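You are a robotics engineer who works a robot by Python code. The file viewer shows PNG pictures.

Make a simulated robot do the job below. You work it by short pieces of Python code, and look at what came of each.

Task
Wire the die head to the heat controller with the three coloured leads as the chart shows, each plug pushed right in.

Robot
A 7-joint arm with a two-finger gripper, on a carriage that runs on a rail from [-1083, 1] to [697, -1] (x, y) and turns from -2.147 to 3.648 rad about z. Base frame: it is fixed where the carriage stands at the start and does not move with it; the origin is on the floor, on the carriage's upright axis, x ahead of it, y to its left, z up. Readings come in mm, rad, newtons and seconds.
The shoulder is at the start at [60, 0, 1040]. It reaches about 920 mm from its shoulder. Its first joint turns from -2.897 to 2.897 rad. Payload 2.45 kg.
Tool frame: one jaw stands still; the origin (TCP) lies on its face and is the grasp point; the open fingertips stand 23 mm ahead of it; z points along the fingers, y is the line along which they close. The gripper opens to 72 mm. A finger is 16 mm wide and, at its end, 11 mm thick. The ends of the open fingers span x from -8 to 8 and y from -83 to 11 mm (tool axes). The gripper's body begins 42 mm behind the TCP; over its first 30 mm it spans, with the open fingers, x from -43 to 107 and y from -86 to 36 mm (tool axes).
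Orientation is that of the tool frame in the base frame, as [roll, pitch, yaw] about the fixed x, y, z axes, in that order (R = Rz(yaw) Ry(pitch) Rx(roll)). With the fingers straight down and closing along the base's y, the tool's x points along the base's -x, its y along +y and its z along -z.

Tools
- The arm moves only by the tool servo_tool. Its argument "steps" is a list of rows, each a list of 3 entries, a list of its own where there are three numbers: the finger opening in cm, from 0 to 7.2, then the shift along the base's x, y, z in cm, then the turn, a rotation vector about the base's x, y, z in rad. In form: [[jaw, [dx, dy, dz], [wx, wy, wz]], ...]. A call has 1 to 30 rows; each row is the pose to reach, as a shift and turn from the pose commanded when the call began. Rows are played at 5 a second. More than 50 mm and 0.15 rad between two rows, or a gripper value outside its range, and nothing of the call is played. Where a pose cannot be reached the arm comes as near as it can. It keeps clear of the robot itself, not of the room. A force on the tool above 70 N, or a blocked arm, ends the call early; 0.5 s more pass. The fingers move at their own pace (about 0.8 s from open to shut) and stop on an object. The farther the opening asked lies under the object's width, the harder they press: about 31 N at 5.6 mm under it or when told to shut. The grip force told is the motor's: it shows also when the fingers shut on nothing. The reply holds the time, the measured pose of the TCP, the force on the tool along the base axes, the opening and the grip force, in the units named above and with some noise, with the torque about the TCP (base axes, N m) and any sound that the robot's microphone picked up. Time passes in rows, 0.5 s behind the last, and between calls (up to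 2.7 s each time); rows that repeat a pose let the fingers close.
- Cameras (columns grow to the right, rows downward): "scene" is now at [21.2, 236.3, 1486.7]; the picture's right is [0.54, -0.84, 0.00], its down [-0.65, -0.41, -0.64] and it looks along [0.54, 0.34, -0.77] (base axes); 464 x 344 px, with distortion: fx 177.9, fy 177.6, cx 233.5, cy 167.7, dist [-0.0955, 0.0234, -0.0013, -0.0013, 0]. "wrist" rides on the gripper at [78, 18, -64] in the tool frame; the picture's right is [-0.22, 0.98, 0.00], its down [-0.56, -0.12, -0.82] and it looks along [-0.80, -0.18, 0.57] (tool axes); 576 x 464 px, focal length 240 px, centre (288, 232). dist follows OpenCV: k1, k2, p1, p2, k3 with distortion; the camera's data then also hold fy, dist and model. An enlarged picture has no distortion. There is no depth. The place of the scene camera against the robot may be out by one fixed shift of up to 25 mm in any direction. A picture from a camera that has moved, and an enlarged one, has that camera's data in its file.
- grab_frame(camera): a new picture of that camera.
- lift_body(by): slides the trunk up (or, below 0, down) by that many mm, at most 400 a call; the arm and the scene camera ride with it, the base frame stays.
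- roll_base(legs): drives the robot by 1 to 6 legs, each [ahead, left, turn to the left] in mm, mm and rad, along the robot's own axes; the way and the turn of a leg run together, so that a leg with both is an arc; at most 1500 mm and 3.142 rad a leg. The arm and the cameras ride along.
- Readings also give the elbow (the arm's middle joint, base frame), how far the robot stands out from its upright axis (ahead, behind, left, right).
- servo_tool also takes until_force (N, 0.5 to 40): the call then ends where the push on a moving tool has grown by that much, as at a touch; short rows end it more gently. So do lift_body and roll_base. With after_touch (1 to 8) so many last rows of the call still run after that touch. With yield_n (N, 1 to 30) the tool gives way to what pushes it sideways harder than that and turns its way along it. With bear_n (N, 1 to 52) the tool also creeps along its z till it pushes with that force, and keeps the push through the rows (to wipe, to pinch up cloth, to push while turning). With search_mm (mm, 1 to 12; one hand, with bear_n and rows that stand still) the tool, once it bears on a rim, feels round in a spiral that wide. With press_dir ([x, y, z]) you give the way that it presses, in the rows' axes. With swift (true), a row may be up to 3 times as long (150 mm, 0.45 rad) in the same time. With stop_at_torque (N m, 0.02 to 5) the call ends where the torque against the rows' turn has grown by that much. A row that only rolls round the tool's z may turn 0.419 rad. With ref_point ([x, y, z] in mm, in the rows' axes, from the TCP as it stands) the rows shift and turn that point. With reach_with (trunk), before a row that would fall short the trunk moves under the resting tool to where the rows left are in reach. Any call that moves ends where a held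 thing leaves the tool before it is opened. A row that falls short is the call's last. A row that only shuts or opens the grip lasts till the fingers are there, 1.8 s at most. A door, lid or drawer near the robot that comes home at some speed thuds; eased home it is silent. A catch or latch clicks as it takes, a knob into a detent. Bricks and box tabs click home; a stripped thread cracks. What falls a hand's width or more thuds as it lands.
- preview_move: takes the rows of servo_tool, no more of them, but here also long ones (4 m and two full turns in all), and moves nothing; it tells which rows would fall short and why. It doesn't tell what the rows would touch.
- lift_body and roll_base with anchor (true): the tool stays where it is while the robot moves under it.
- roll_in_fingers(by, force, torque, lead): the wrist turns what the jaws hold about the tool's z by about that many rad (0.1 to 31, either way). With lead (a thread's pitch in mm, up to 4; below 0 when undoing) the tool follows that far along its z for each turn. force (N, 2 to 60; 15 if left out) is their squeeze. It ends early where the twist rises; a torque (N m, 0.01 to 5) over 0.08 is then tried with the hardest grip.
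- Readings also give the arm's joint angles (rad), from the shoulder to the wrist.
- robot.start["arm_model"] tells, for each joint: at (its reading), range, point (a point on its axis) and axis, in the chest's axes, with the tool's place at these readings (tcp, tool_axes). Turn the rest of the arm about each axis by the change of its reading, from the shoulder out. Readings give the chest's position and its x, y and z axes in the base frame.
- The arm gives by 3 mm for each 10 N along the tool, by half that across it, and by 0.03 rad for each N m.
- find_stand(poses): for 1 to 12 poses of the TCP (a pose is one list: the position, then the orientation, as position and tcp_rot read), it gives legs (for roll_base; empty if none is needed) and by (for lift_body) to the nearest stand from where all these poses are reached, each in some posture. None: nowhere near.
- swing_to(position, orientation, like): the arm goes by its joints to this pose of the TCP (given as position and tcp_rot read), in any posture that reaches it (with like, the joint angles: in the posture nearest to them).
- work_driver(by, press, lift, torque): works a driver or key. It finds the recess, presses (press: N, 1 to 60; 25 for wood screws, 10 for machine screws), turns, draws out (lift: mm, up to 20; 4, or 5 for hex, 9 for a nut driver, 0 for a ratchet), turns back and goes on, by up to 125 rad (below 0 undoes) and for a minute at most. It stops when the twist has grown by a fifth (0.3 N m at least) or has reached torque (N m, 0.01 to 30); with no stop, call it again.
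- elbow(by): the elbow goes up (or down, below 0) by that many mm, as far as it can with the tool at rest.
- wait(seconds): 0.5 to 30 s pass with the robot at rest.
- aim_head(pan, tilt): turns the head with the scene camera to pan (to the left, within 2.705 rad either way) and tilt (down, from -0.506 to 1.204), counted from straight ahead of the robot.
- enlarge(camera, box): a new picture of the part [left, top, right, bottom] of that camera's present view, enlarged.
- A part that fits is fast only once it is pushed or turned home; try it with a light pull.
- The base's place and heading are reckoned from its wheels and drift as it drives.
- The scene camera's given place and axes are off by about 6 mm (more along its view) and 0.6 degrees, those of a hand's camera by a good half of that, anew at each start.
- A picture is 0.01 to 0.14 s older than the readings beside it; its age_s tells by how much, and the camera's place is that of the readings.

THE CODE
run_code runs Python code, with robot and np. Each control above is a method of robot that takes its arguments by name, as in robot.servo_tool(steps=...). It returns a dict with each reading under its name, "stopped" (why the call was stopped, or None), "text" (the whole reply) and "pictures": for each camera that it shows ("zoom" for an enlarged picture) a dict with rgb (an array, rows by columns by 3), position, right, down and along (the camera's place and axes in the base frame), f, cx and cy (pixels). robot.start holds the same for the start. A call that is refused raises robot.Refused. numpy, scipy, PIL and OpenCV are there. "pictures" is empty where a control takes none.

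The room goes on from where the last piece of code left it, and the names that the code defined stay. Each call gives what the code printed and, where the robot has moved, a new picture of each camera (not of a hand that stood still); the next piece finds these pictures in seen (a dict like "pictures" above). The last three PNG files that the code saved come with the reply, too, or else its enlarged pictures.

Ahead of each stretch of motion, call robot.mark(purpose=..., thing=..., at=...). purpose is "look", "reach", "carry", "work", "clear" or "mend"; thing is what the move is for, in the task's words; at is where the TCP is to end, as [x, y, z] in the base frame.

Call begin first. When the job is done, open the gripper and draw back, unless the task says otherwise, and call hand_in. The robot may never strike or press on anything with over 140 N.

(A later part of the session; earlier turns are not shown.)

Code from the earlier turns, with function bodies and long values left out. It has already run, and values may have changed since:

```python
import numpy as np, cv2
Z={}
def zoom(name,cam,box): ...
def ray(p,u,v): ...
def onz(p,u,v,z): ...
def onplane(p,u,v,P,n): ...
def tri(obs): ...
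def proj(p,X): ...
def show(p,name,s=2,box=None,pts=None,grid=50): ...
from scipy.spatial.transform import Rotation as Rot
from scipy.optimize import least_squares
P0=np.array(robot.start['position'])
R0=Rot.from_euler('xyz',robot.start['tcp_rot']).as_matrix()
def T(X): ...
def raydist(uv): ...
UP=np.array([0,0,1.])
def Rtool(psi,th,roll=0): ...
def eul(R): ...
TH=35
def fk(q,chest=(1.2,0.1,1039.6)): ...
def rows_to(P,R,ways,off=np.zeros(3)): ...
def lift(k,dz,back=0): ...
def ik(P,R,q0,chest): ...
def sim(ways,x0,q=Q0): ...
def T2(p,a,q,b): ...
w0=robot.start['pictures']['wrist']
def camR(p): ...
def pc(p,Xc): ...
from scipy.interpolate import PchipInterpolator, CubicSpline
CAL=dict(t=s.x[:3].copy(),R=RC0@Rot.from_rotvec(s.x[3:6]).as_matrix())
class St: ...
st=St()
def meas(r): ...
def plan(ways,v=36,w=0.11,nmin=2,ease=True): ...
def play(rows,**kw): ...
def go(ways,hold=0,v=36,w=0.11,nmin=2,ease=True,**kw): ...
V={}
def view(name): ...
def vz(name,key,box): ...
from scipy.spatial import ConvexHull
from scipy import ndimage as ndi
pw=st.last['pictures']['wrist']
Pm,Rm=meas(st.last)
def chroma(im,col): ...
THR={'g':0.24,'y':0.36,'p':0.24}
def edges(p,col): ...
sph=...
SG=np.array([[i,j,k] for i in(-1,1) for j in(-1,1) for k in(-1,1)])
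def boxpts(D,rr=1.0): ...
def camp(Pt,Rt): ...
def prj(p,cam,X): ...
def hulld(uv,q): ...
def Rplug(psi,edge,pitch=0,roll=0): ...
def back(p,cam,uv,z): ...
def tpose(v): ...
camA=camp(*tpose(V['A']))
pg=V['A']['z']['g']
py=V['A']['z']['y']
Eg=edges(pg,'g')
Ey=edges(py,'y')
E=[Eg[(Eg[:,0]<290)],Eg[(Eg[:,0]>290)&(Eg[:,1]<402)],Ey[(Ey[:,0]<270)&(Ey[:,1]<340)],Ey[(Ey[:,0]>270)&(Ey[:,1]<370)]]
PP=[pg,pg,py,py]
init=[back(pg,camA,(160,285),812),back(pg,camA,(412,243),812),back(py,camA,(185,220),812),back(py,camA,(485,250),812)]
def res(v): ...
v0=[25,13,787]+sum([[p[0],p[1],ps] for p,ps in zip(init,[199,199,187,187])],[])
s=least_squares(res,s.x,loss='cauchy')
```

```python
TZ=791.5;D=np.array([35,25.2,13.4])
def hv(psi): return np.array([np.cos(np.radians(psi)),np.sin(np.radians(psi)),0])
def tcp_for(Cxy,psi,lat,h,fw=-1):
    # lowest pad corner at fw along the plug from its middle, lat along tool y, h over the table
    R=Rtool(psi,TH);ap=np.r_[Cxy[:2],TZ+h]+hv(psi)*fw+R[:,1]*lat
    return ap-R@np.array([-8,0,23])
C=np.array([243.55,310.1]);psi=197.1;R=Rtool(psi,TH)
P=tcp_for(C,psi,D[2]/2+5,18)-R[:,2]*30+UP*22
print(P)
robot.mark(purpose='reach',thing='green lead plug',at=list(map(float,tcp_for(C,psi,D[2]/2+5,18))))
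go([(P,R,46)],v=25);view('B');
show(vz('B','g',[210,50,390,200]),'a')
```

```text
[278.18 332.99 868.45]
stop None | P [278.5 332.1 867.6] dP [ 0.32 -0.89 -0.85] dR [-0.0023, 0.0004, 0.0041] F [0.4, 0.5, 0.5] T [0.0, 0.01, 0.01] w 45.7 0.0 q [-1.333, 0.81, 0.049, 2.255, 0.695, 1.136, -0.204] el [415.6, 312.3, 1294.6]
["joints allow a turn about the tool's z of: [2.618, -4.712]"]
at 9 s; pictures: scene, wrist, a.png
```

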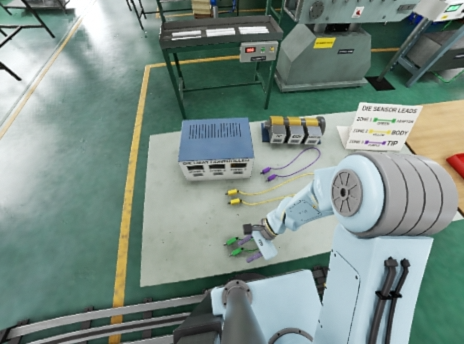

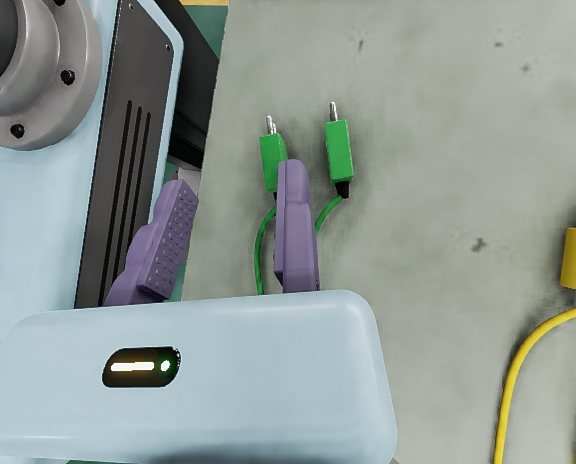

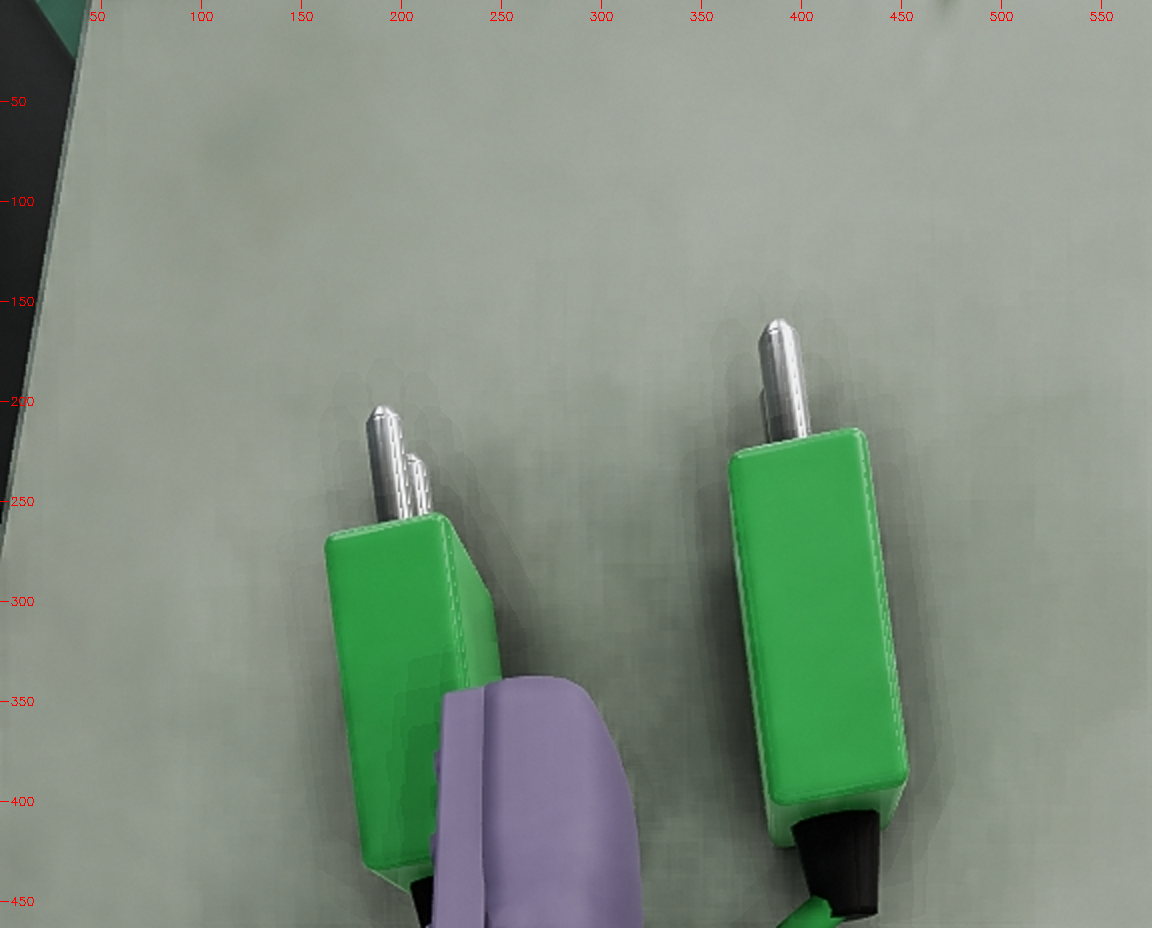

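```python
pb=V['B']['z']['g'];Eb=edges(pb,'g');camB=camp(*tpose(V['B']))
E2=E+[Eb[Eb[:,0]<290],Eb[(Eb[:,0]>290)&(Eb[:,1]<430)]];PP2=PP+[pb,pb];idx=[0,1,2,3,0,1]
def res(v):
    Dd=v[:3];o=[]
    cB=(camB[0]+v[16:19],Rot.from_rotvec(v[19:22]).as_matrix()@camB[1])
    for k in range(6):
        i=idx[k];x,y,ps=v[4+3*i:7+3*i];X=boxpts(Dd)@Rplug(ps,True).T+[x,y,v[3]+Dd[1]/2]
        o+=list(hulld(prj(PP2[k],camA if k<4 else cB,X),E2[k])*.5)
    return np.r_[o,v[16:19]/.5,v[19:22]/.002]
s2=least_squares(res,np.r_[35,s.x,np.zeros(6)],loss='cauchy');print(s2.x,s2.x[19:]*1000,np.median(np.abs(s2.fun)))
print(V['A']['full']['position'],V['B']['full']['position'],camA[0],camB[0])
```

```text
[ 34.06  24.55  13.14 797.86 245.61 311.56 197.13 233.57 350.17 196.98 272.41 494.83 184.24 269.25 535.16 184.32  -1.05   0.01   0.21  -0.     0.
   0.  ] [-0.49  0.45  0.02] 0.16062510088707427
[ 320.9  361.6 1048.8] [278.4 350.7 967.8] [ 323.67  366.51 1046.68] [282.52 354.36 965.59]
at 9 s; pictures: none, as the robot has not moved
```

```python
TZ=797.5;D=np.array([34.05,24.55,13.1]);st.P=st.P+[.2,-.5,-.8]
def tpose(v): return v['Pc'],Rot.from_matrix([v['Rc'],v['Rm']]).mean().as_matrix()
def upd(k=0.35):
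    P,R=meas(st.last);st.P=st.P+k*(P-st.P);st.R=Rot.from_rotvec(k*Rot.from_matrix(R@st.R.T).as_rotvec()).as_matrix()@st.R
def rows_of(ways): return rows_to(st.P,st.R,ways)
def tip_rows(C,psi,fw=-1,jaw=46,gap=4,psit=None):
    R=Rtool(psi if psit is None else psit,TH);t=D[2]/2
    f=lambda lat,h: tcp_for(C,psi,lat,h,fw)+Rtool(psi,TH)@np.array([-8,0,23])-R@np.array([-8,0,23])
    rows=plan([(f(t+gap,18),R,jaw)],v=14)
    arc=[(t+.5,18),(t-3,19.8),(t-7,21.4),(t-11,22.3),(t-15,22.6),(t-16.5,22.6),(t-13,22.3),(t-8.5,20.5)]
    return rows+rows_of([(f(l,h),R,jaw) for l,h in arc])
C=np.array([245.6,311.5]);psi=197.1
rows=tip_rows(C,psi);print(np.array([r_[1] for r_ in rows])*10)
robot.mark(purpose='work',thing='green lead plug, laid flat so its pins match the socket',at=list(map(float,st.P+np.array(rows[-1][1])*10)))
play(rows);upd();view('C');show(vz('C','g',[170,60,400,260]),'a')
```

```text
[[ -4.33  -1.31  -6.58]
 [-10.65  -3.21 -16.2 ]
 [-16.97  -5.12 -25.82]
 [-21.3   -6.43 -32.41]
 [-20.27  -9.77 -32.41]
 [-19.24 -13.12 -30.61]
 [-18.07 -16.94 -29.01]
 [-16.89 -20.76 -28.11]
 [-15.71 -24.59 -27.81]
 [-15.27 -26.02 -27.81]
 [-16.3  -22.67 -28.11]
 [-17.62 -18.37 -29.91]]
stop None | P [261.  313.1 838.8] dP [ 0.25 -1.02  1.05] dR [-0.0003, -0.0021, 0.0024] F [-0.8, 0.8, -1.3] T [-0.03, -0.03, 0.02] w 45.7 0.1 q [-1.351, 0.885, 0.07, 2.3, 0.824, 1.042, -0.295] el [415.3, 331.9, 1269.8]
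["joints allow a turn about the tool's z of: [2.618, -4.887]"]
at 12 s; pictures: scene, wrist, a.png
```

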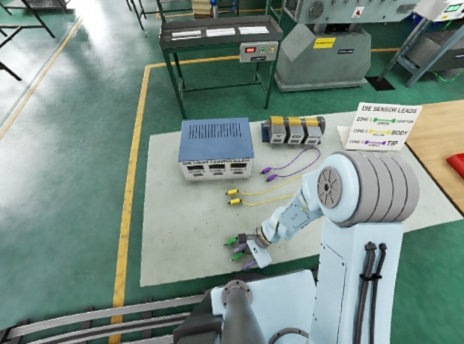

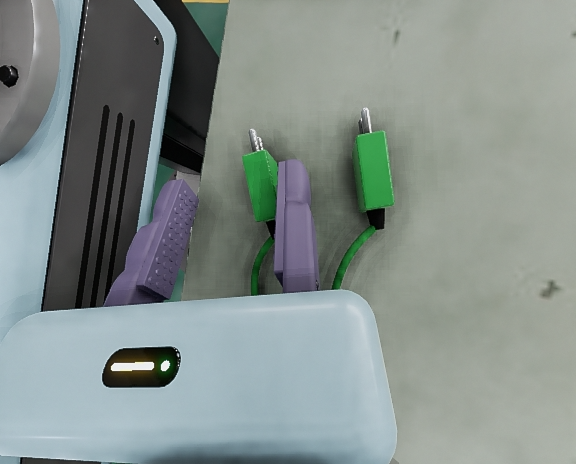

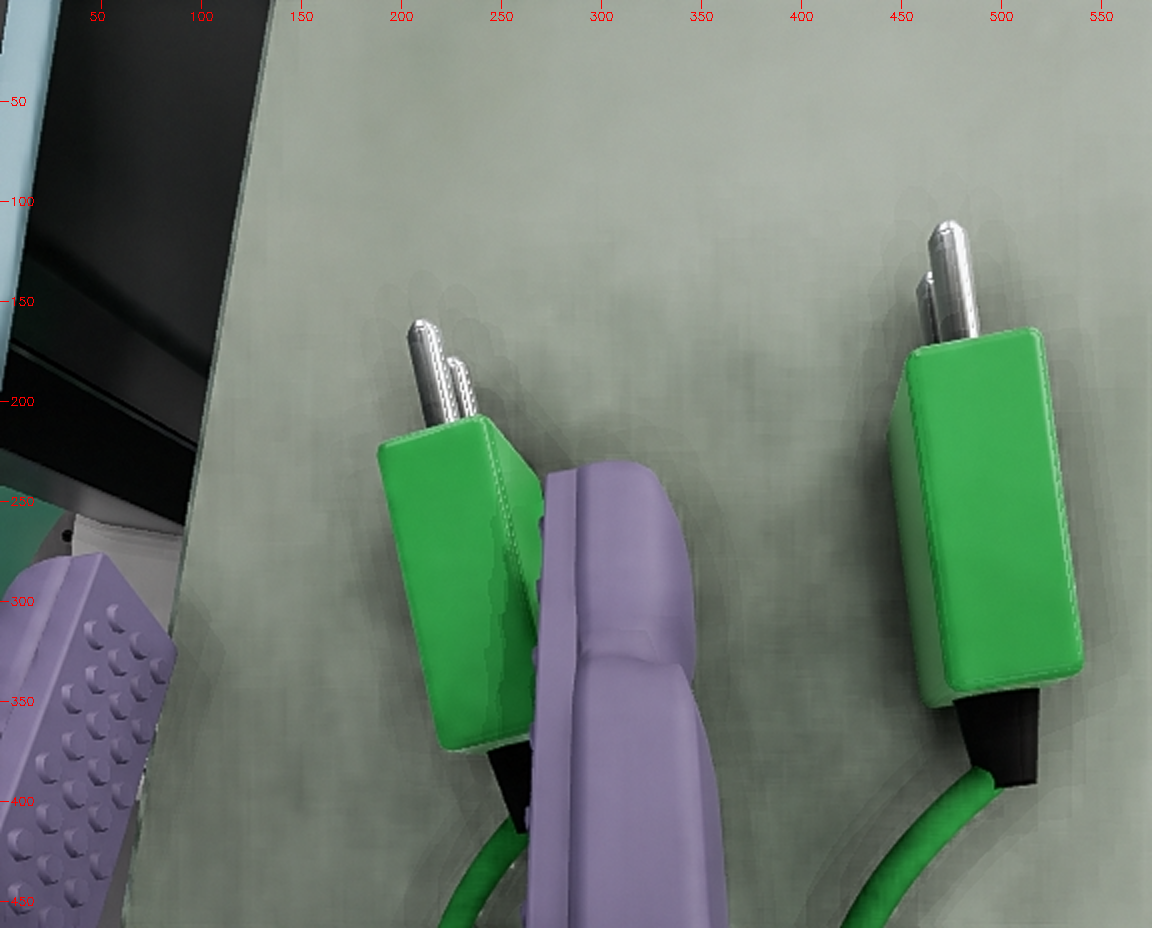

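```python
def fit_table(name,key,col,C0,psi0,edge,free_roll=False,gate=14,fixz=False,draw=None):
    v=V[name];p=v['z'][key];cam=camp(*tpose(v));q=edges(p,col);B=boxpts(D)
    def pts(x):
        Rr=Rplug(x[3],edge,0,x[4] if free_roll else 0);X=B@Rr.T
        return X+[x[0],x[1],x[2]-X[:,2].min()]
    x=np.array([C0[0],C0[1],TZ,psi0,0.])
    for gt,fs in ((gate*3,6),(gate,2),(4,1)):
        qq=q[np.abs(hulld(prj(p,cam,pts(x)),q))<gt]
        s=least_squares(lambda x:np.r_[hulld(prj(p,cam,pts(x)),qq),(x[2]-TZ)*(30 if fixz else 1),x[4]*.05],x,loss='cauchy',f_scale=fs,x_scale=[1,1,1,2,2]);x=s.x
    print('fit',x,'n',len(qq),'med',np.round(np.median(np.abs(s.fun)),2))
    if draw:
        uv=prj(p,cam,pts(x));show(p,draw,pts=uv[ConvexHull(uv).vertices]-.5)
    return x
fit_table('C','g','g',[233.6,350.2],197,True)
fit_table('C','g','g',[249,298],193,True,free_roll=True,draw='a')
```

```text
fit [234.21 349.87 797.41 196.91   0.  ] n 220 med 0.32
fit [248.67 297.68 796.62 202.47  -0.95] n 130 med 0.16
at 12 s; pictures: a.png
```

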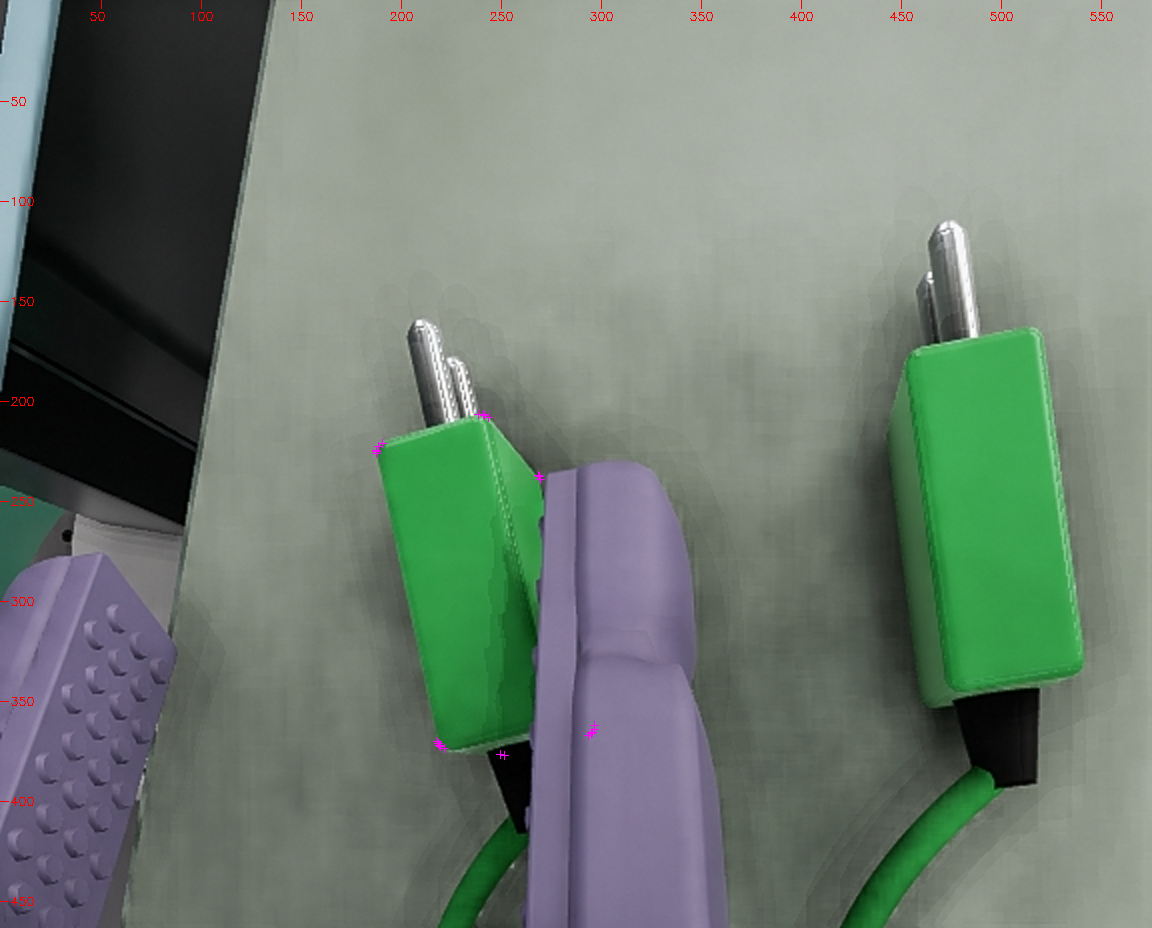

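```python
def plan(ways,v=36,w=0.11,nmin=2,ease=True,jaw_at=0.0):
    Ps=[st.P]+[np.array(x[0],float) for x in ways];Rs=[st.R]+[x[1] for x in ways];Js=[x[2] for x in ways]
    rv=[Rot.from_matrix(R@st.R.T).as_rotvec() for R in Rs]
    seg=[max(np.linalg.norm(Ps[i+1]-Ps[i])/(ways[i][3] if len(ways[i])>3 else v),Rot.from_matrix(Rs[i+1]@Rs[i].T).magnitude()/w,0.05) for i in range(len(ways))]
    u=np.r_[0,np.cumsum(seg)];f=PchipInterpolator(u,np.c_[Ps,rv])
    n=max(nmin,int(np.ceil(u[-1]*(1.2 if ease else 1))))
    while True:
        t=np.arange(1,n+1)/n
        if ease: t=0.55*t+0.45*(3*t*t-2*t**3)
        Y=f(t*u[-1]);Dd=np.diff(np.r_[[np.r_[st.P,0,0,0]],Y],axis=0)
        if np.linalg.norm(Dd[:,:3],axis=1).max()<49 and np.linalg.norm(Dd[:,3:6],axis=1).max()<0.147:break
        n+=1
    k=np.clip(np.searchsorted(u,t*u[-1]-1e-9)-1,0,len(ways)-1)   # the jaw changes in one step, at the start of a leg
    return [[float(np.clip(Js[i],0,72)/10),list(map(float,(y[:3]-st.P)/10)),list(map(float,y[3:6]))] for y,i in zip(Y,k)]
C=np.array([248.5,297.9]);psi=202.4;R=Rtool(psi,TH);TZ=797.2
L0=D[2]/2-3
ways=[(tcp_for(C,psi,10,27),Rtool(200,TH),46),(tcp_for(C,psi,L0,27.5),R,46),(tcp_for(C,psi,L0,23.7),R,46,2.5)]
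robot.mark(purpose='mend',thing='green lead plug, to be rolled onto its flat side',at=list(map(float,ways[-1][0])))
rows=plan(ways,v=5);print(len(rows));play(rows+[rows[-1]]*2);view('D');show(vz('D','g',[170,60,420,260]),'a')
```

```text
5
stop None | P [260.8 306.1 841.2] dP [-0.45 -0.89  0.55] dR [-0.0016, -0.0016, -0.0054] F [-0.9, 0.5, -0.1] T [0.03, -0.03, 0.01] w 45.7 0.1 q [-1.365, 0.878, 0.066, 2.29, 0.735, 1.054, -0.274] el [407.6, 330.9, 1271.9]
['mean force: [0.0, -0.27, -0.03]', "joints allow a turn about the tool's z of: [2.269, -4.712]"]
at 14 s; pictures: scene, wrist, a.png
```

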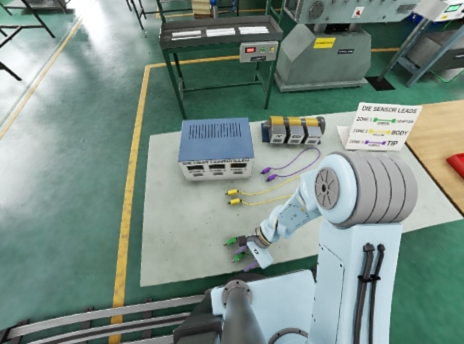

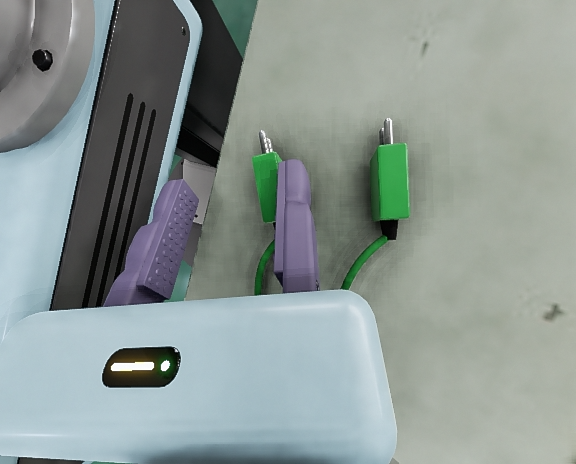

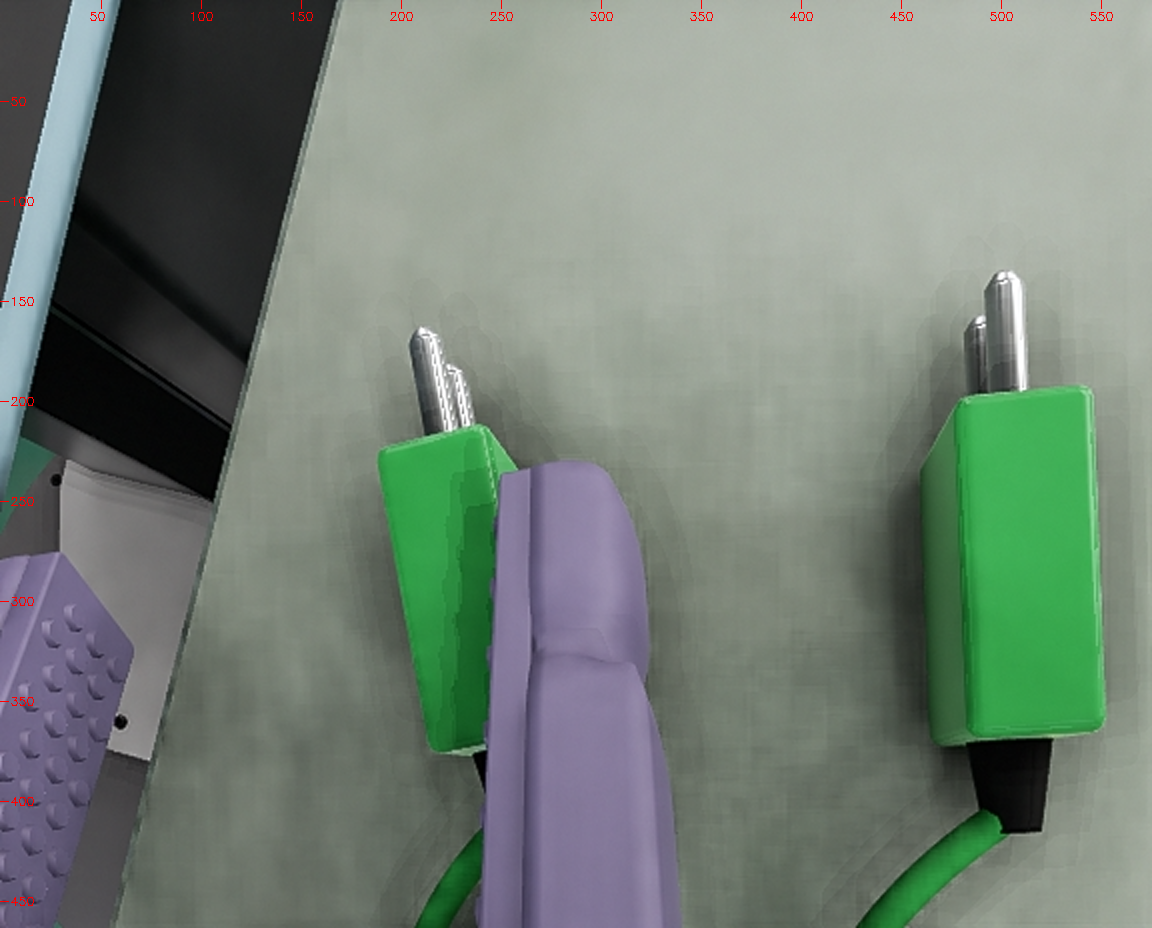

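```python
print(np.array([r_[1] for r_ in rows])*10)
fit_table('D','g','g',[233.6,350.2],197,True)
x=fit_table('D','g','g',[248.5,297],205,True,free_roll=True,draw='a')
ap=st.P+st.R@np.array([-8,0,23]);print('apex',ap,'lat',(ap[:2]-x[:2])@Rtool(x[3],TH)[:2,1],'fw',(ap[:2]-x[:2])@hv(x[3])[:2],'h',ap[2]-x[2])
zoom('sg','scene',[215,228,275,273]);show(Z['sg'],'b')
```

```text
[[-1.57 -0.24  3.93]
 [-1.73 -1.77  6.02]
 [ 0.41 -6.77  6.33]
 [ 0.41 -6.77  4.85]
 [ 0.41 -6.77  2.53]]
fit [234.13 350.02 797.48 197.17   0.  ] n 224 med 0.28
fit [249.84 293.64 796.74 205.63  -1.13] n 121 med 0.18
apex [248.07 301.56 820.9 ] lat 7.908474381142073 fw -1.8348596020352437 h 24.15560053528168
at 14 s; pictures: a.png, b.png
```

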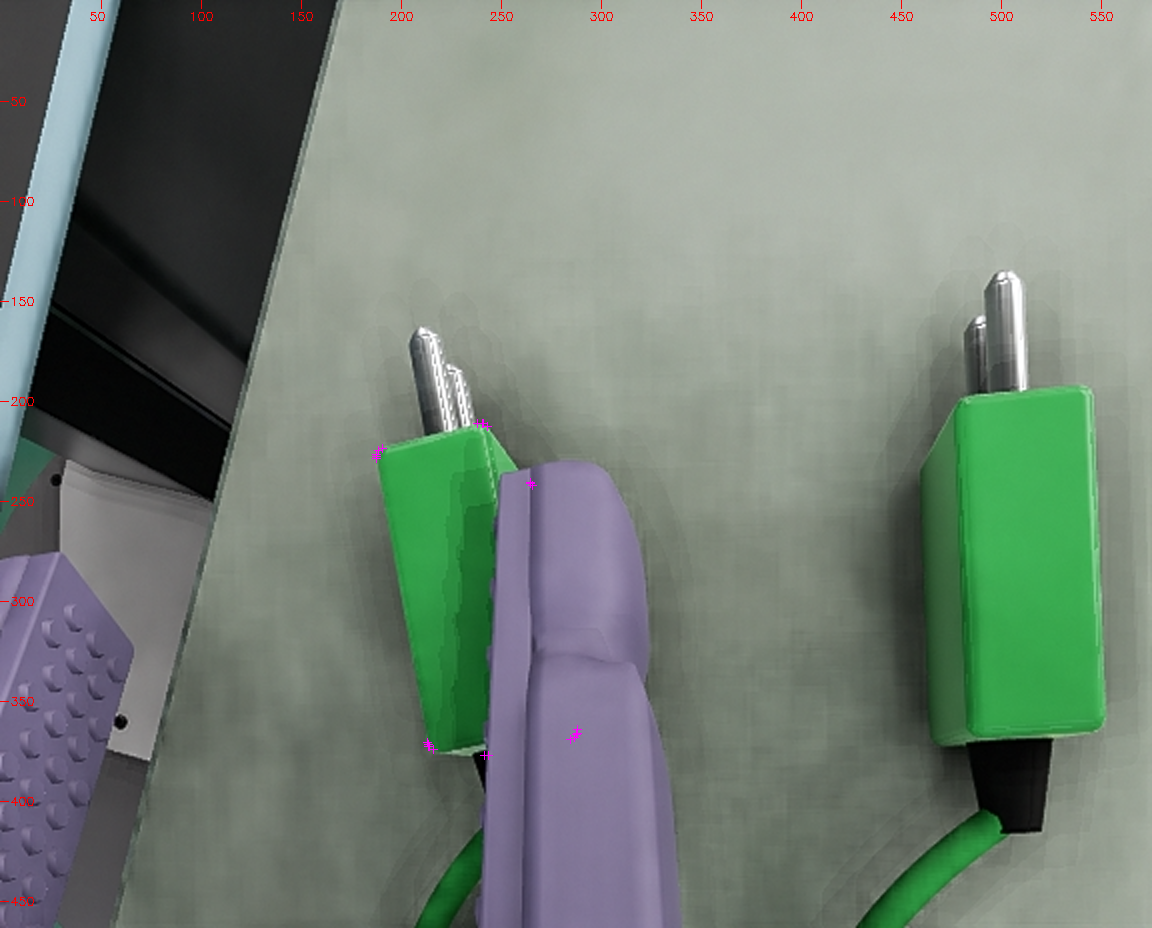

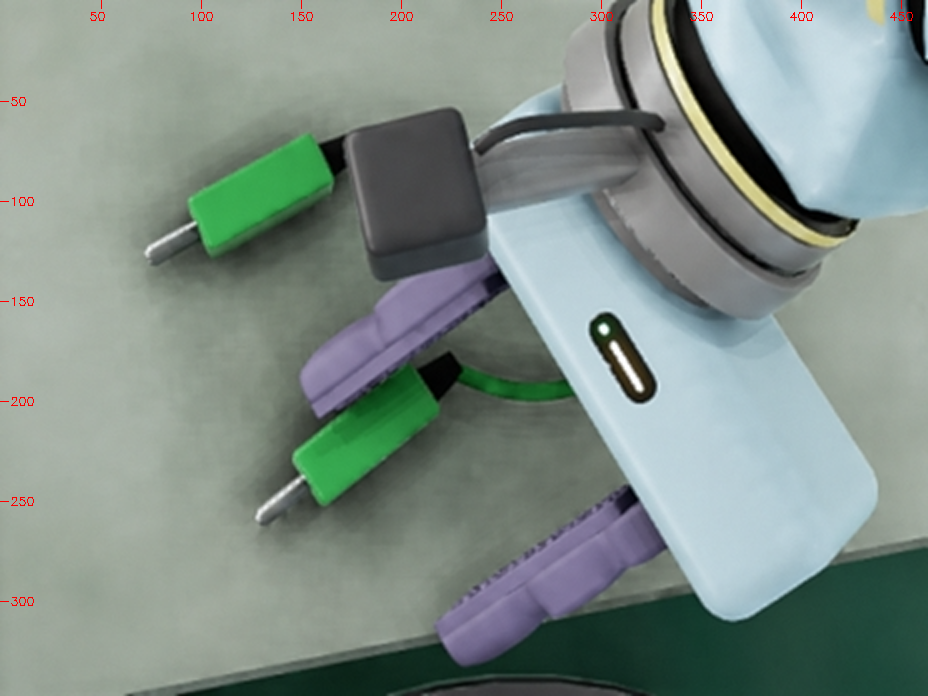

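```python
upd(.5)
C=np.array([249.7,293.8]);psi=205.5;R=Rtool(psi,TH)
ways=[(tcp_for(C,psi,9,28),Rtool(203.5,TH),46),(tcp_for(C,psi,8,32),Rtool(205,TH),46),(tcp_for(C,psi,L0,32),R,46),(tcp_for(C,psi,L0,30),R,46)]
robot.mark(purpose='mend',thing='green lead plug, to be rolled onto its flat side',at=list(map(float,tcp_for(C,psi,L0,24))))
play(rows_of(ways));upd();view('E');vz('E','g',[170,60,420,260])
def rel(x):
    ap=st.P+st.R@np.array([-8,0,23]);print('apex',ap,'lat %.2f fw %.2f h %.2f'%((ap[:2]-x[:2])@Rtool(x[3],TH)[:2,1],(ap[:2]-x[:2])@hv(x[3])[:2],ap[2]-x[2]))
fit_table('E','g','g',[233.6,350.2],197,True)
x=fit_table('E','g','g',C,205,True,draw='a');rel(x)
```

```text
stop None | P [261.5 304.8 846.7] dP [-0.44  1.23 -0.25] dR [-0.0005, -0.0024, 0.0017] F [-0.2, -0.6, -0.1] T [0.02, -0.05, -0.03] w 45.7 0.0 q [-1.377, 0.864, 0.065, 2.278, 0.661, 1.075, -0.253] el [403.9, 324.8, 1276.1]
["joints allow a turn about the tool's z of: [2.094, -4.712]"]
fit [234.26 349.39 797.74 197.08   0.  ] n 208 med 0.27
fit [249.93 292.82 797.08 205.6    0.  ] n 108 med 0.16
apex [248.94 297.85 827.1 ] lat 4.97 fw -1.28 h 30.02
at 15 s; pictures: scene, wrist, a.png
```

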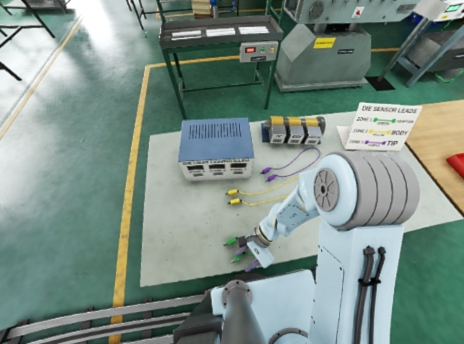

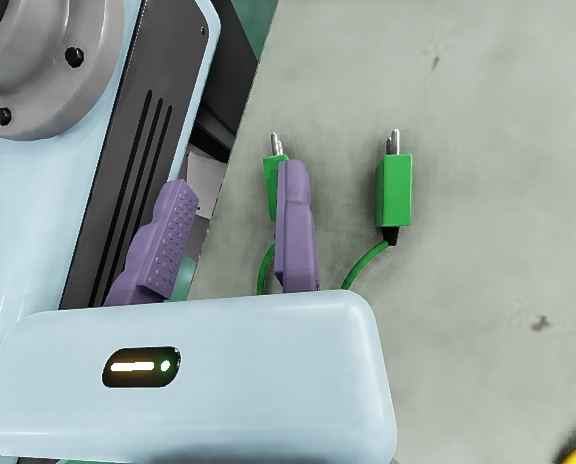

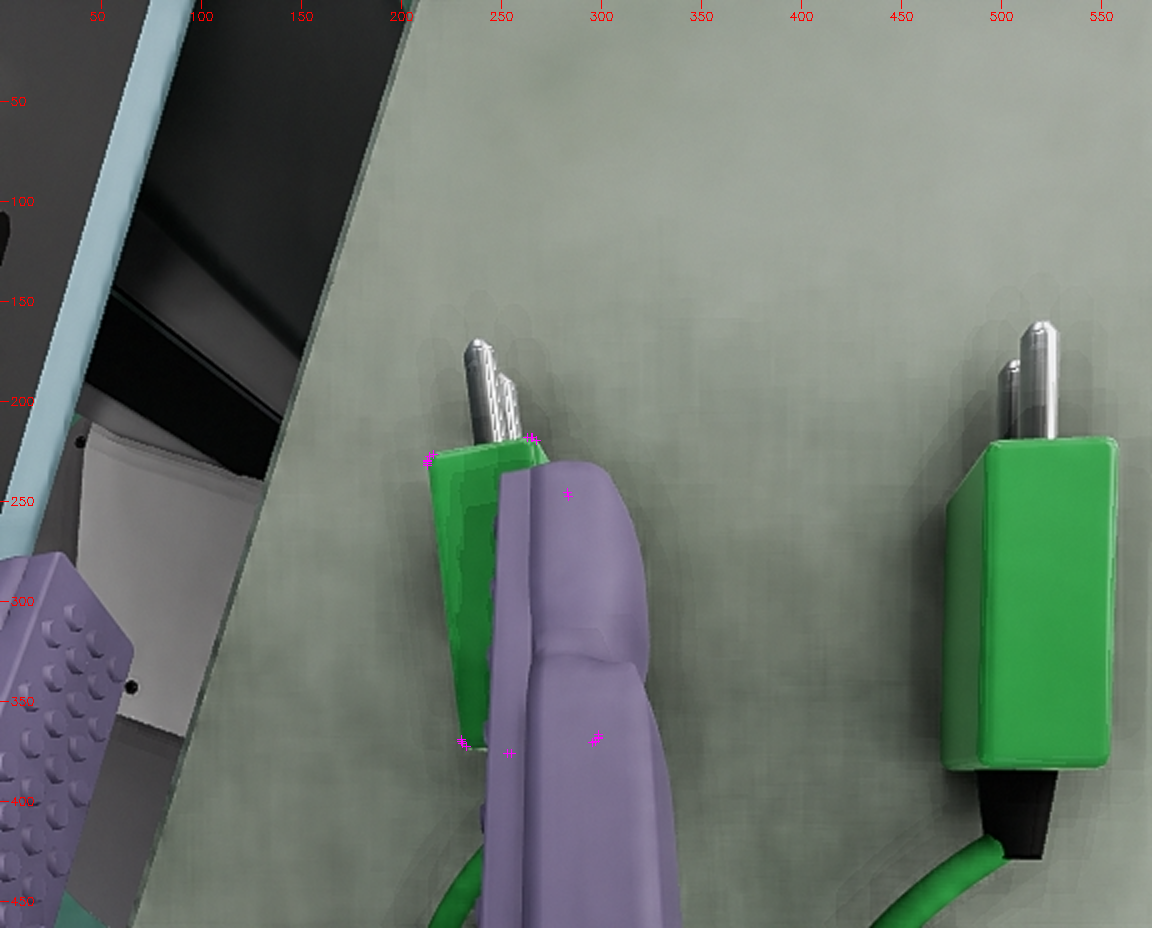

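```python
C=x[:2].copy();psi=205.6;R=Rtool(psi,TH);TZ=797.3
ways=[(tcp_for(C,psi,3.0,h),R,46) for h in (29,27.8,26.8,25.8,24.8,23.8,22.8)]
r=play(rows_of(ways),until_force=2.0);view('F');vz('F','g',[170,60,420,260])
fit_table('F','g','g',[233.6,350.2],197,True)
x=fit_table('F','g','g',C,205,True,draw='a');rel(x)
```

```text
stop stopped in row 4: the force on the tool changed by as much as was asked; the commanded pose now lies on the row's line, as far along as the tool got | P [261.8 302.1 844.9] dP [0. 0. 0.] dR [0.0, 0.0, 0.0] F [1.0, -0.6, 1.6] T [-0.02, 0.0, -0.05] w 45.7 0.0 q [-1.375, 0.867, 0.065, 2.281, 0.667, 1.068, -0.258] el [408.8, 327.1, 1274.4]
["joints allow a turn about the tool's z of: [2.094, -4.712]", "stopped in row 4: the force on the tool changed by as much as was asked; the commanded pose now lies on the row's line, as far along as the tool got"]
fit [233.9  349.42 797.64 196.95   0.  ] n 169 med 0.35
fit [249.61 292.94 797.02 205.51   0.  ] n 106 med 0.12
apex [248.98 295.95 825.13] lat 3.00 fw -0.73 h 28.10
at 16 s; pictures: scene, wrist, a.png
```

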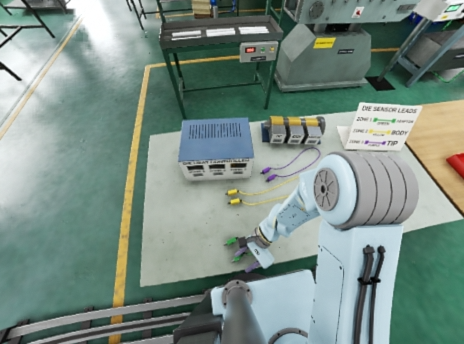

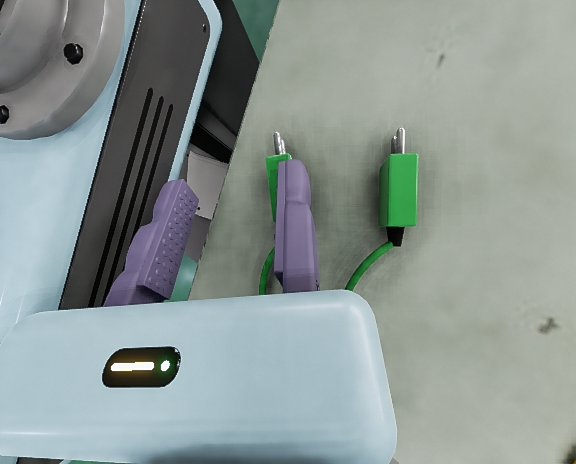

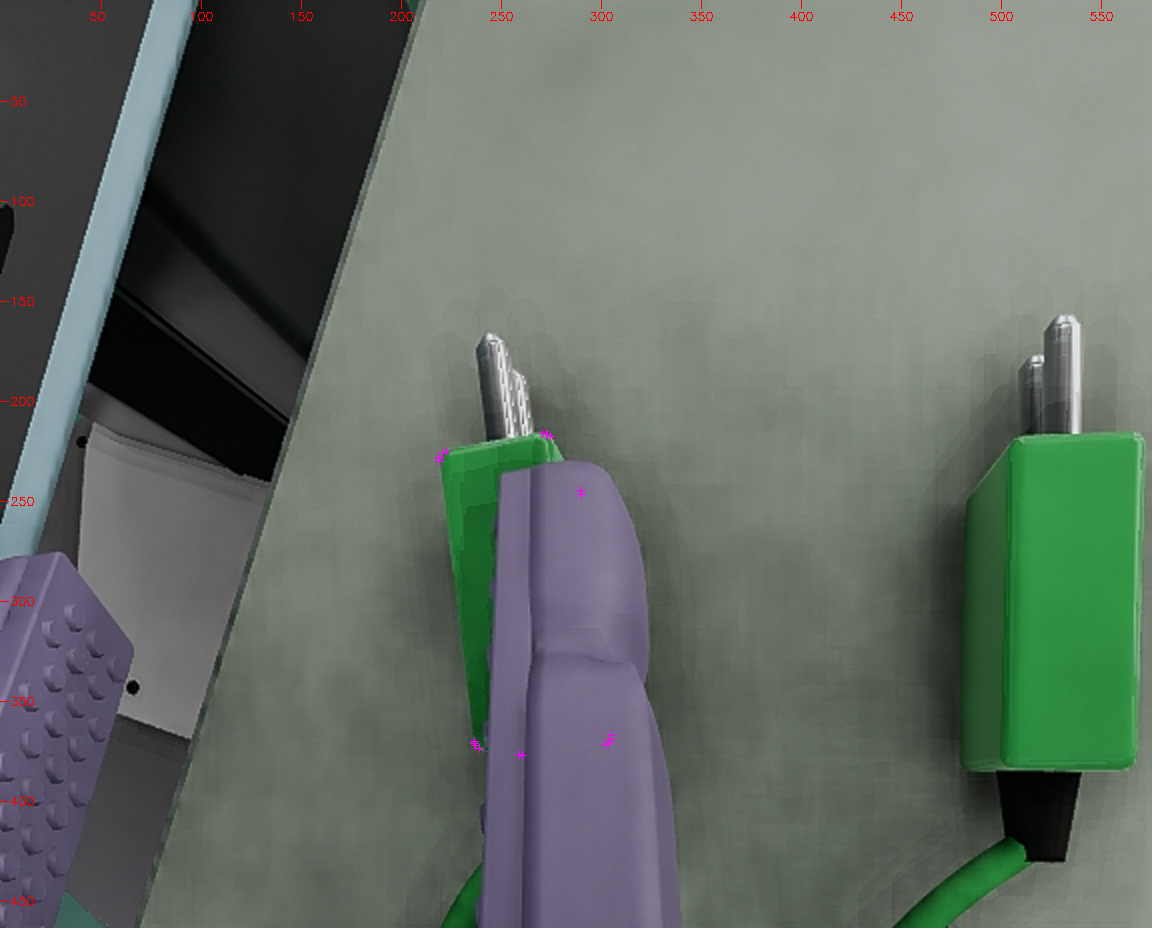

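```python
zoom('mp2','wrist',[100,170,220,305]);show(Z['mp2'],'a')
```

```text
at 16 s; pictures: a.png
```

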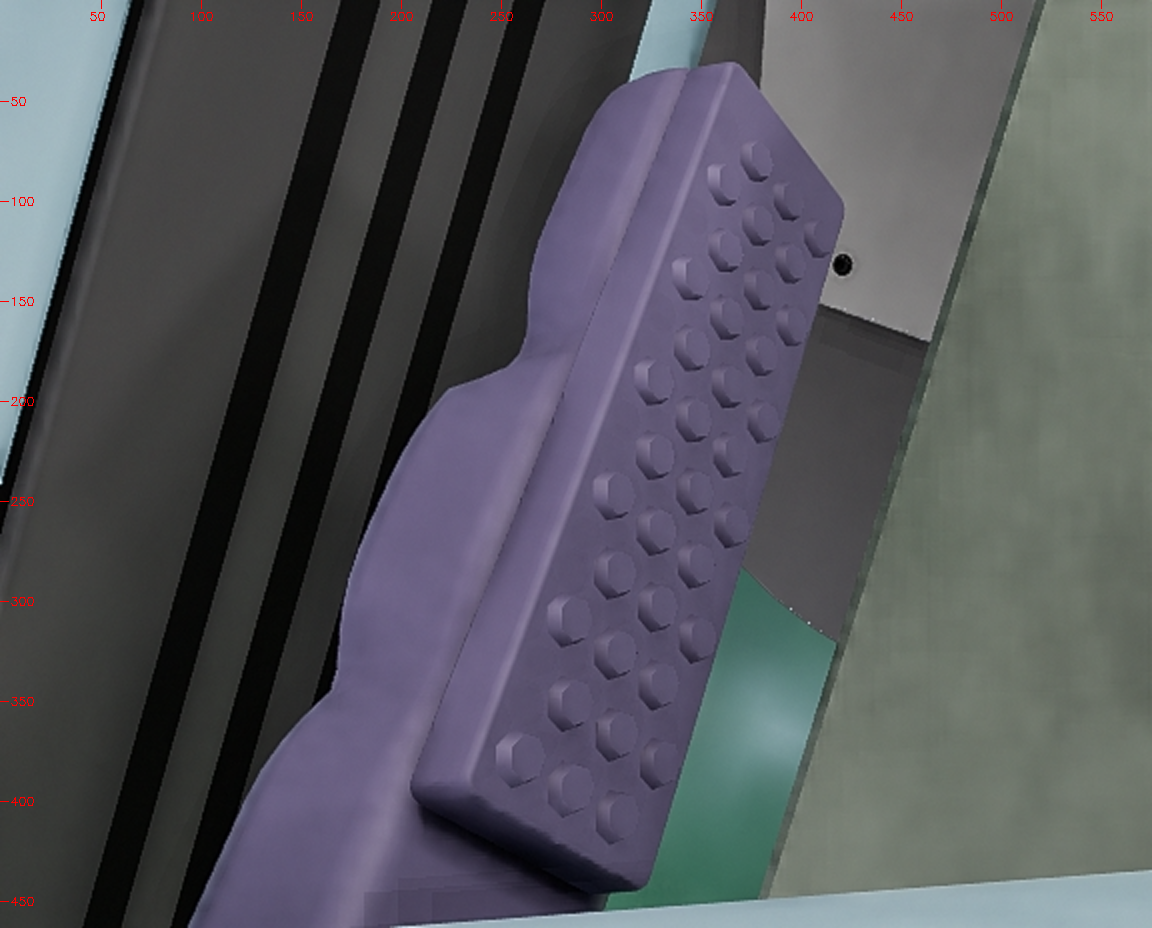

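```python
pairs=[((692,85),(736,63)),((828,216),(845,208)),((322,795),(468,786)),((545,885),(645,888)),((714,176),(761,160)),((791,247),(821,236)),((394,760),(525,757)),((513,815),(620,817)),((567,761),(661,762)),((522,506),(619,494))]
for dw in (26.0,26.5):
  print(dw)
  for a_,b_ in pairs:
    obs=[]
    A_=np.zeros((3,3));b__=np.zeros(3)
    for p,uv,sh in ((Z['mp'],a_,0),(Z['mp2'],b_,dw)):
        dd=CAL['R']@np.array([((uv[0]+.5)/2-p['cx'])/p['f'],((uv[1]+.5)/2-p['cy'])/p['f'],1]);dd/=np.linalg.norm(dd);M=np.eye(3)-np.outer(dd,dd);o=np.array([0,-sh,0]);A_+=M;b__+=M@o;obs.append((M,o))
    X=np.linalg.solve(A_,b__);print(X,X+CAL['t'],np.linalg.norm(obs[0][0]@(X-obs[0][1])).round(2))
```

```text
26.0
[-67.31 -93.02  88.45] [  6.66 -73.52  23.95] 0.04
[-83.18 -93.67  89.32] [ -9.2  -74.18  24.82] 0.19
[-66.6  -92.33  33.73] [  7.37 -72.84 -30.76] 0.06
[-82.54 -93.16  34.13] [ -8.56 -73.67 -30.37] 0.0
[-71.18 -91.84  82.56] [  2.79 -72.35  18.06] 0.14
[-80.   -92.41  83.24] [ -6.02 -72.92  18.74] 0.11
[-69.39 -92.23  36.7 ] [  4.59 -72.73 -27.8 ] 0.1
[-78.   -92.53  36.76] [ -4.03 -73.04 -27.73] 0.09
[-79.98 -92.55  41.02] [ -6.   -73.06 -23.47] 0.09
[-69.44 -92.18  53.44] [  4.53 -72.69 -11.06] 0.08
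26.5
[-68.61 -94.81  90.15] [  5.37 -75.31  25.65] 0.05
[-84.78 -95.47  91.04] [-10.8  -75.98  26.54] 0.19
[-67.89 -94.1   34.38] [  6.09 -74.61 -30.11] 0.06
[-84.13 -94.95  34.79] [-10.15 -75.46 -29.71] 0.0
[-72.55 -93.61  84.15] [  1.42 -74.12  19.65] 0.14
[-81.54 -94.19  84.84] [ -7.56 -74.7   20.34] 0.12
[-70.72 -94.    37.4 ] [  3.26 -74.51 -27.09] 0.1
[-79.5  -94.31  37.47] [ -5.53 -74.82 -27.03] 0.09
[-81.52 -94.33  41.81] [ -7.54 -74.84 -22.68] 0.1
[-70.78 -93.96  54.46] [  3.2  -74.46 -10.03] 0.08
at 16 s; pictures: none, as the robot has not moved
```

```python
CAL['t']=np.array([76.2,20.6,-67.4]);TZ=800.7
V['F']['Pc']=st.P.copy()
x=fit_table('F','g','g',C,205,True);rel(x);x1=fit_table('F','g','g',[233.6,350.2],197,True)
def lat_of(x): ap=st.P+st.R@np.array([-8,0,23]);return (ap[:2]-x[:2])@Rtool(x[3],TH)[:2,1]
def arc_pts(d):
    rad=np.hypot(d,D[1]);a0=-np.degrees(np.arctan2(d,D[1]))
    o=[(rad*np.sin(np.radians(a)),rad*np.cos(np.radians(a))-1.0) for a in np.linspace(a0+3,36,6)]
    return o+[(18,15),(20.5,9.5),(22.5,4.5),(24,2)]
C=x[:2].copy();psi=x[3];R=Rtool(psi,TH);d=D[2]/2-lat_of(x)
ways=[(tcp_for(C,psi,D[2]/2+l,h),R,46) for l,h in arc_pts(d)]
rows=rows_of(ways);print(np.array([r_[1] for r_ in rows])*10)
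robot.mark(purpose='work',thing='green lead plug, rolled flat so its pins match the socket',at=list(map(float,ways[-1][0])))
play(rows);upd();view('G');show(vz('G','g',[170,60,420,260]),'a')
zoom('sg','scene',[215,228,275,273]);show(Z['sg'],'b')
```

```text
fit [250.12 294.4  800.48 205.51   0.  ] n 106 med 0.12
apex [248.98 295.95 825.13] lat 1.89 fw 0.36 h 24.64
fit [234.41 350.89 801.12 196.95   0.  ] n 169 med 0.36
[[  0.71   1.74  -0.69]
 [ -0.92   5.18  -0.47]
 [ -2.56   8.6   -0.83]
 [ -4.15  11.94  -1.76]
 [ -5.66  15.11  -3.24]
 [ -7.06  18.04  -5.24]
 [ -8.49  21.03  -9.45]
 [ -9.57  23.28 -14.95]
 [-10.43  25.09 -19.95]
 [-11.07  26.44 -22.45]]
stop None | P [250.4 328.9 821.8] dP [-0.33  0.36 -0.65] dR [0.0018, 0.0076, -0.0017] F [-0.5, 0.5, 0.0] T [0.03, -0.05, 0.0] w 45.7 0.0 q [-1.398, 0.942, 0.082, 2.183, 0.675, 1.077, -0.23] el [400.2, 345.5, 1246.8]
["joints allow a turn about the tool's z of: [2.094, -4.712]"]
at 18 s; pictures: scene, wrist, a.png, b.png
```

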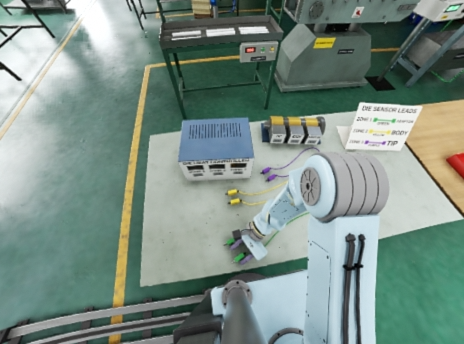

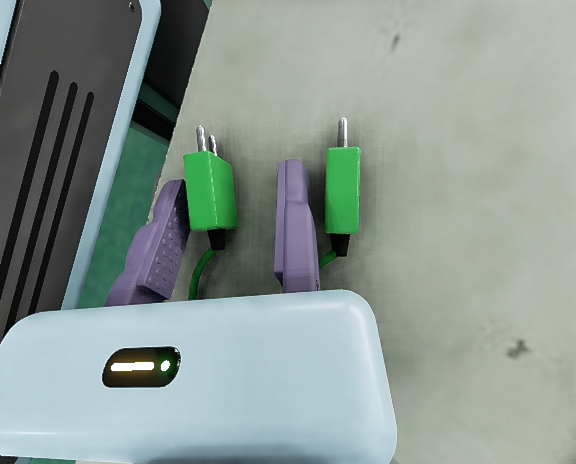

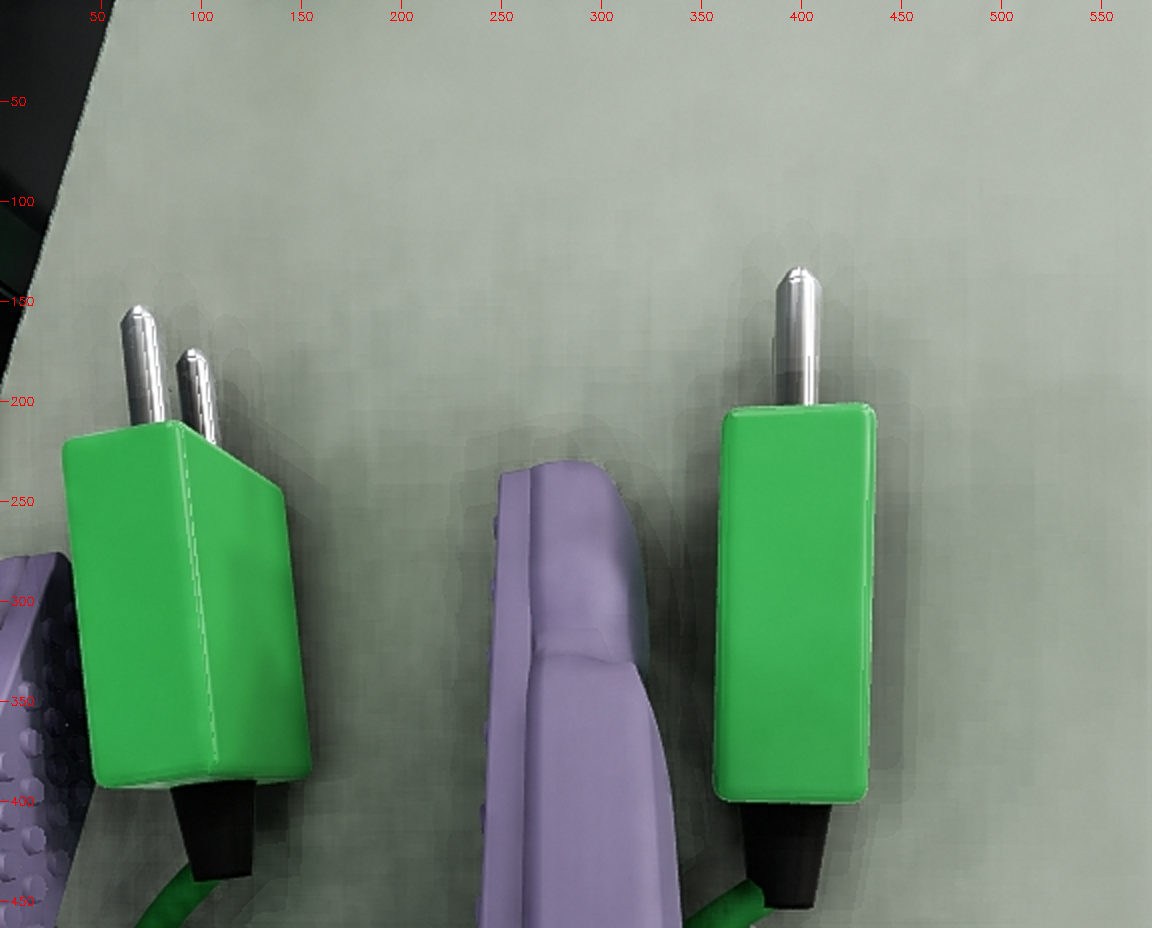

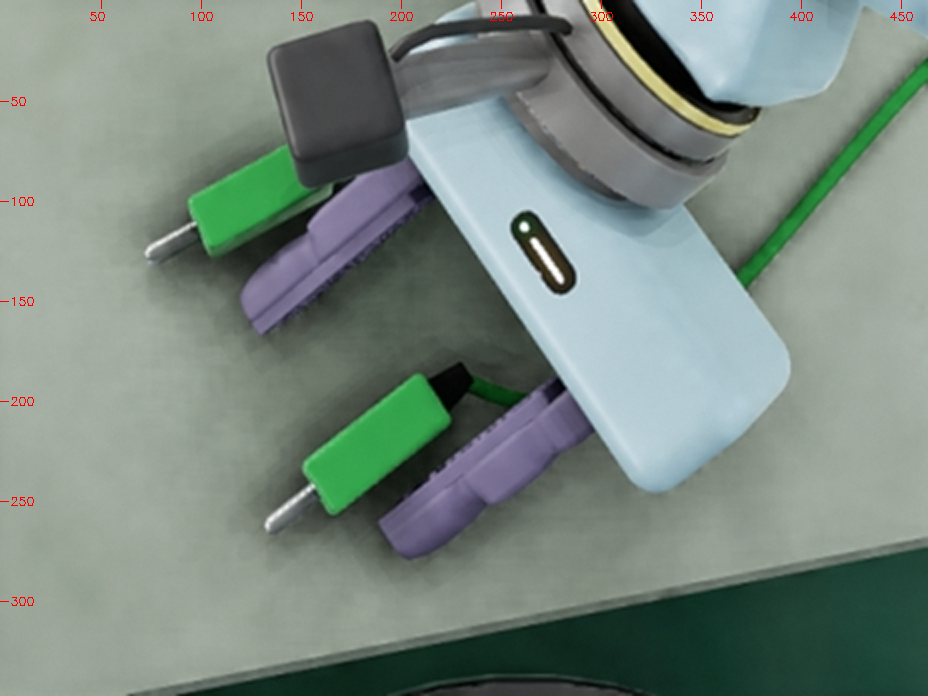

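```python
x=fit_table('G','g','g',[251,291.5],205,True);rel(x);x1=fit_table('G','g','g',[234.4,350.9],197,True)
C=x[:2].copy();psi=x[3];R=Rtool(psi,TH);t2=D[2]/2
pre=[(lat_of(x)-2,9),(24,20),(15,28),(6,30),(2.2,29.5),(2,27),(2,25),(2,23.7)]
ways=[(tcp_for(C,psi,l,h,0),R,46) for l,h in pre]
robot.mark(purpose='mend',thing='green lead plug, to be rolled onto its flat side',at=list(map(float,ways[-1][0])))
play(rows_of(ways));view('H');vz('H','g',[170,60,420,260]);x=fit_table('H','g','g',C,psi,True,draw='a');rel(x)
```

```text
fit [253.04 292.83 802.26 204.53   0.  ] n 185 med 0.3
apex [237.69 322.55 802.5 ] lat 33.41 fw 1.62 h 0.24
fit [235.55 351.16 802.51 196.92   0.  ] n 240 med 0.27
stop None | P [265.9 301.3 844.3] dP [0.73 0.74 0.15] dR [-0.001, -0.0015, 0.0037] F [0.1, -0.9, 2.1] T [0.0, 0.04, 0.0] w 45.7 0.1 q [-1.354, 0.869, 0.075, 2.29, 0.672, 1.056, -0.257] el [411.3, 324.2, 1275.4]
["joints allow a turn about the tool's z of: [2.269, -4.712]"]
fit [252.63 292.26 800.27 204.76   0.  ] n 108 med 0.05
apex [252.21 294.65 824.4 ] lat 2.35 fw -0.62 h 24.13
at 20 s; pictures: scene, wrist, a.png
```

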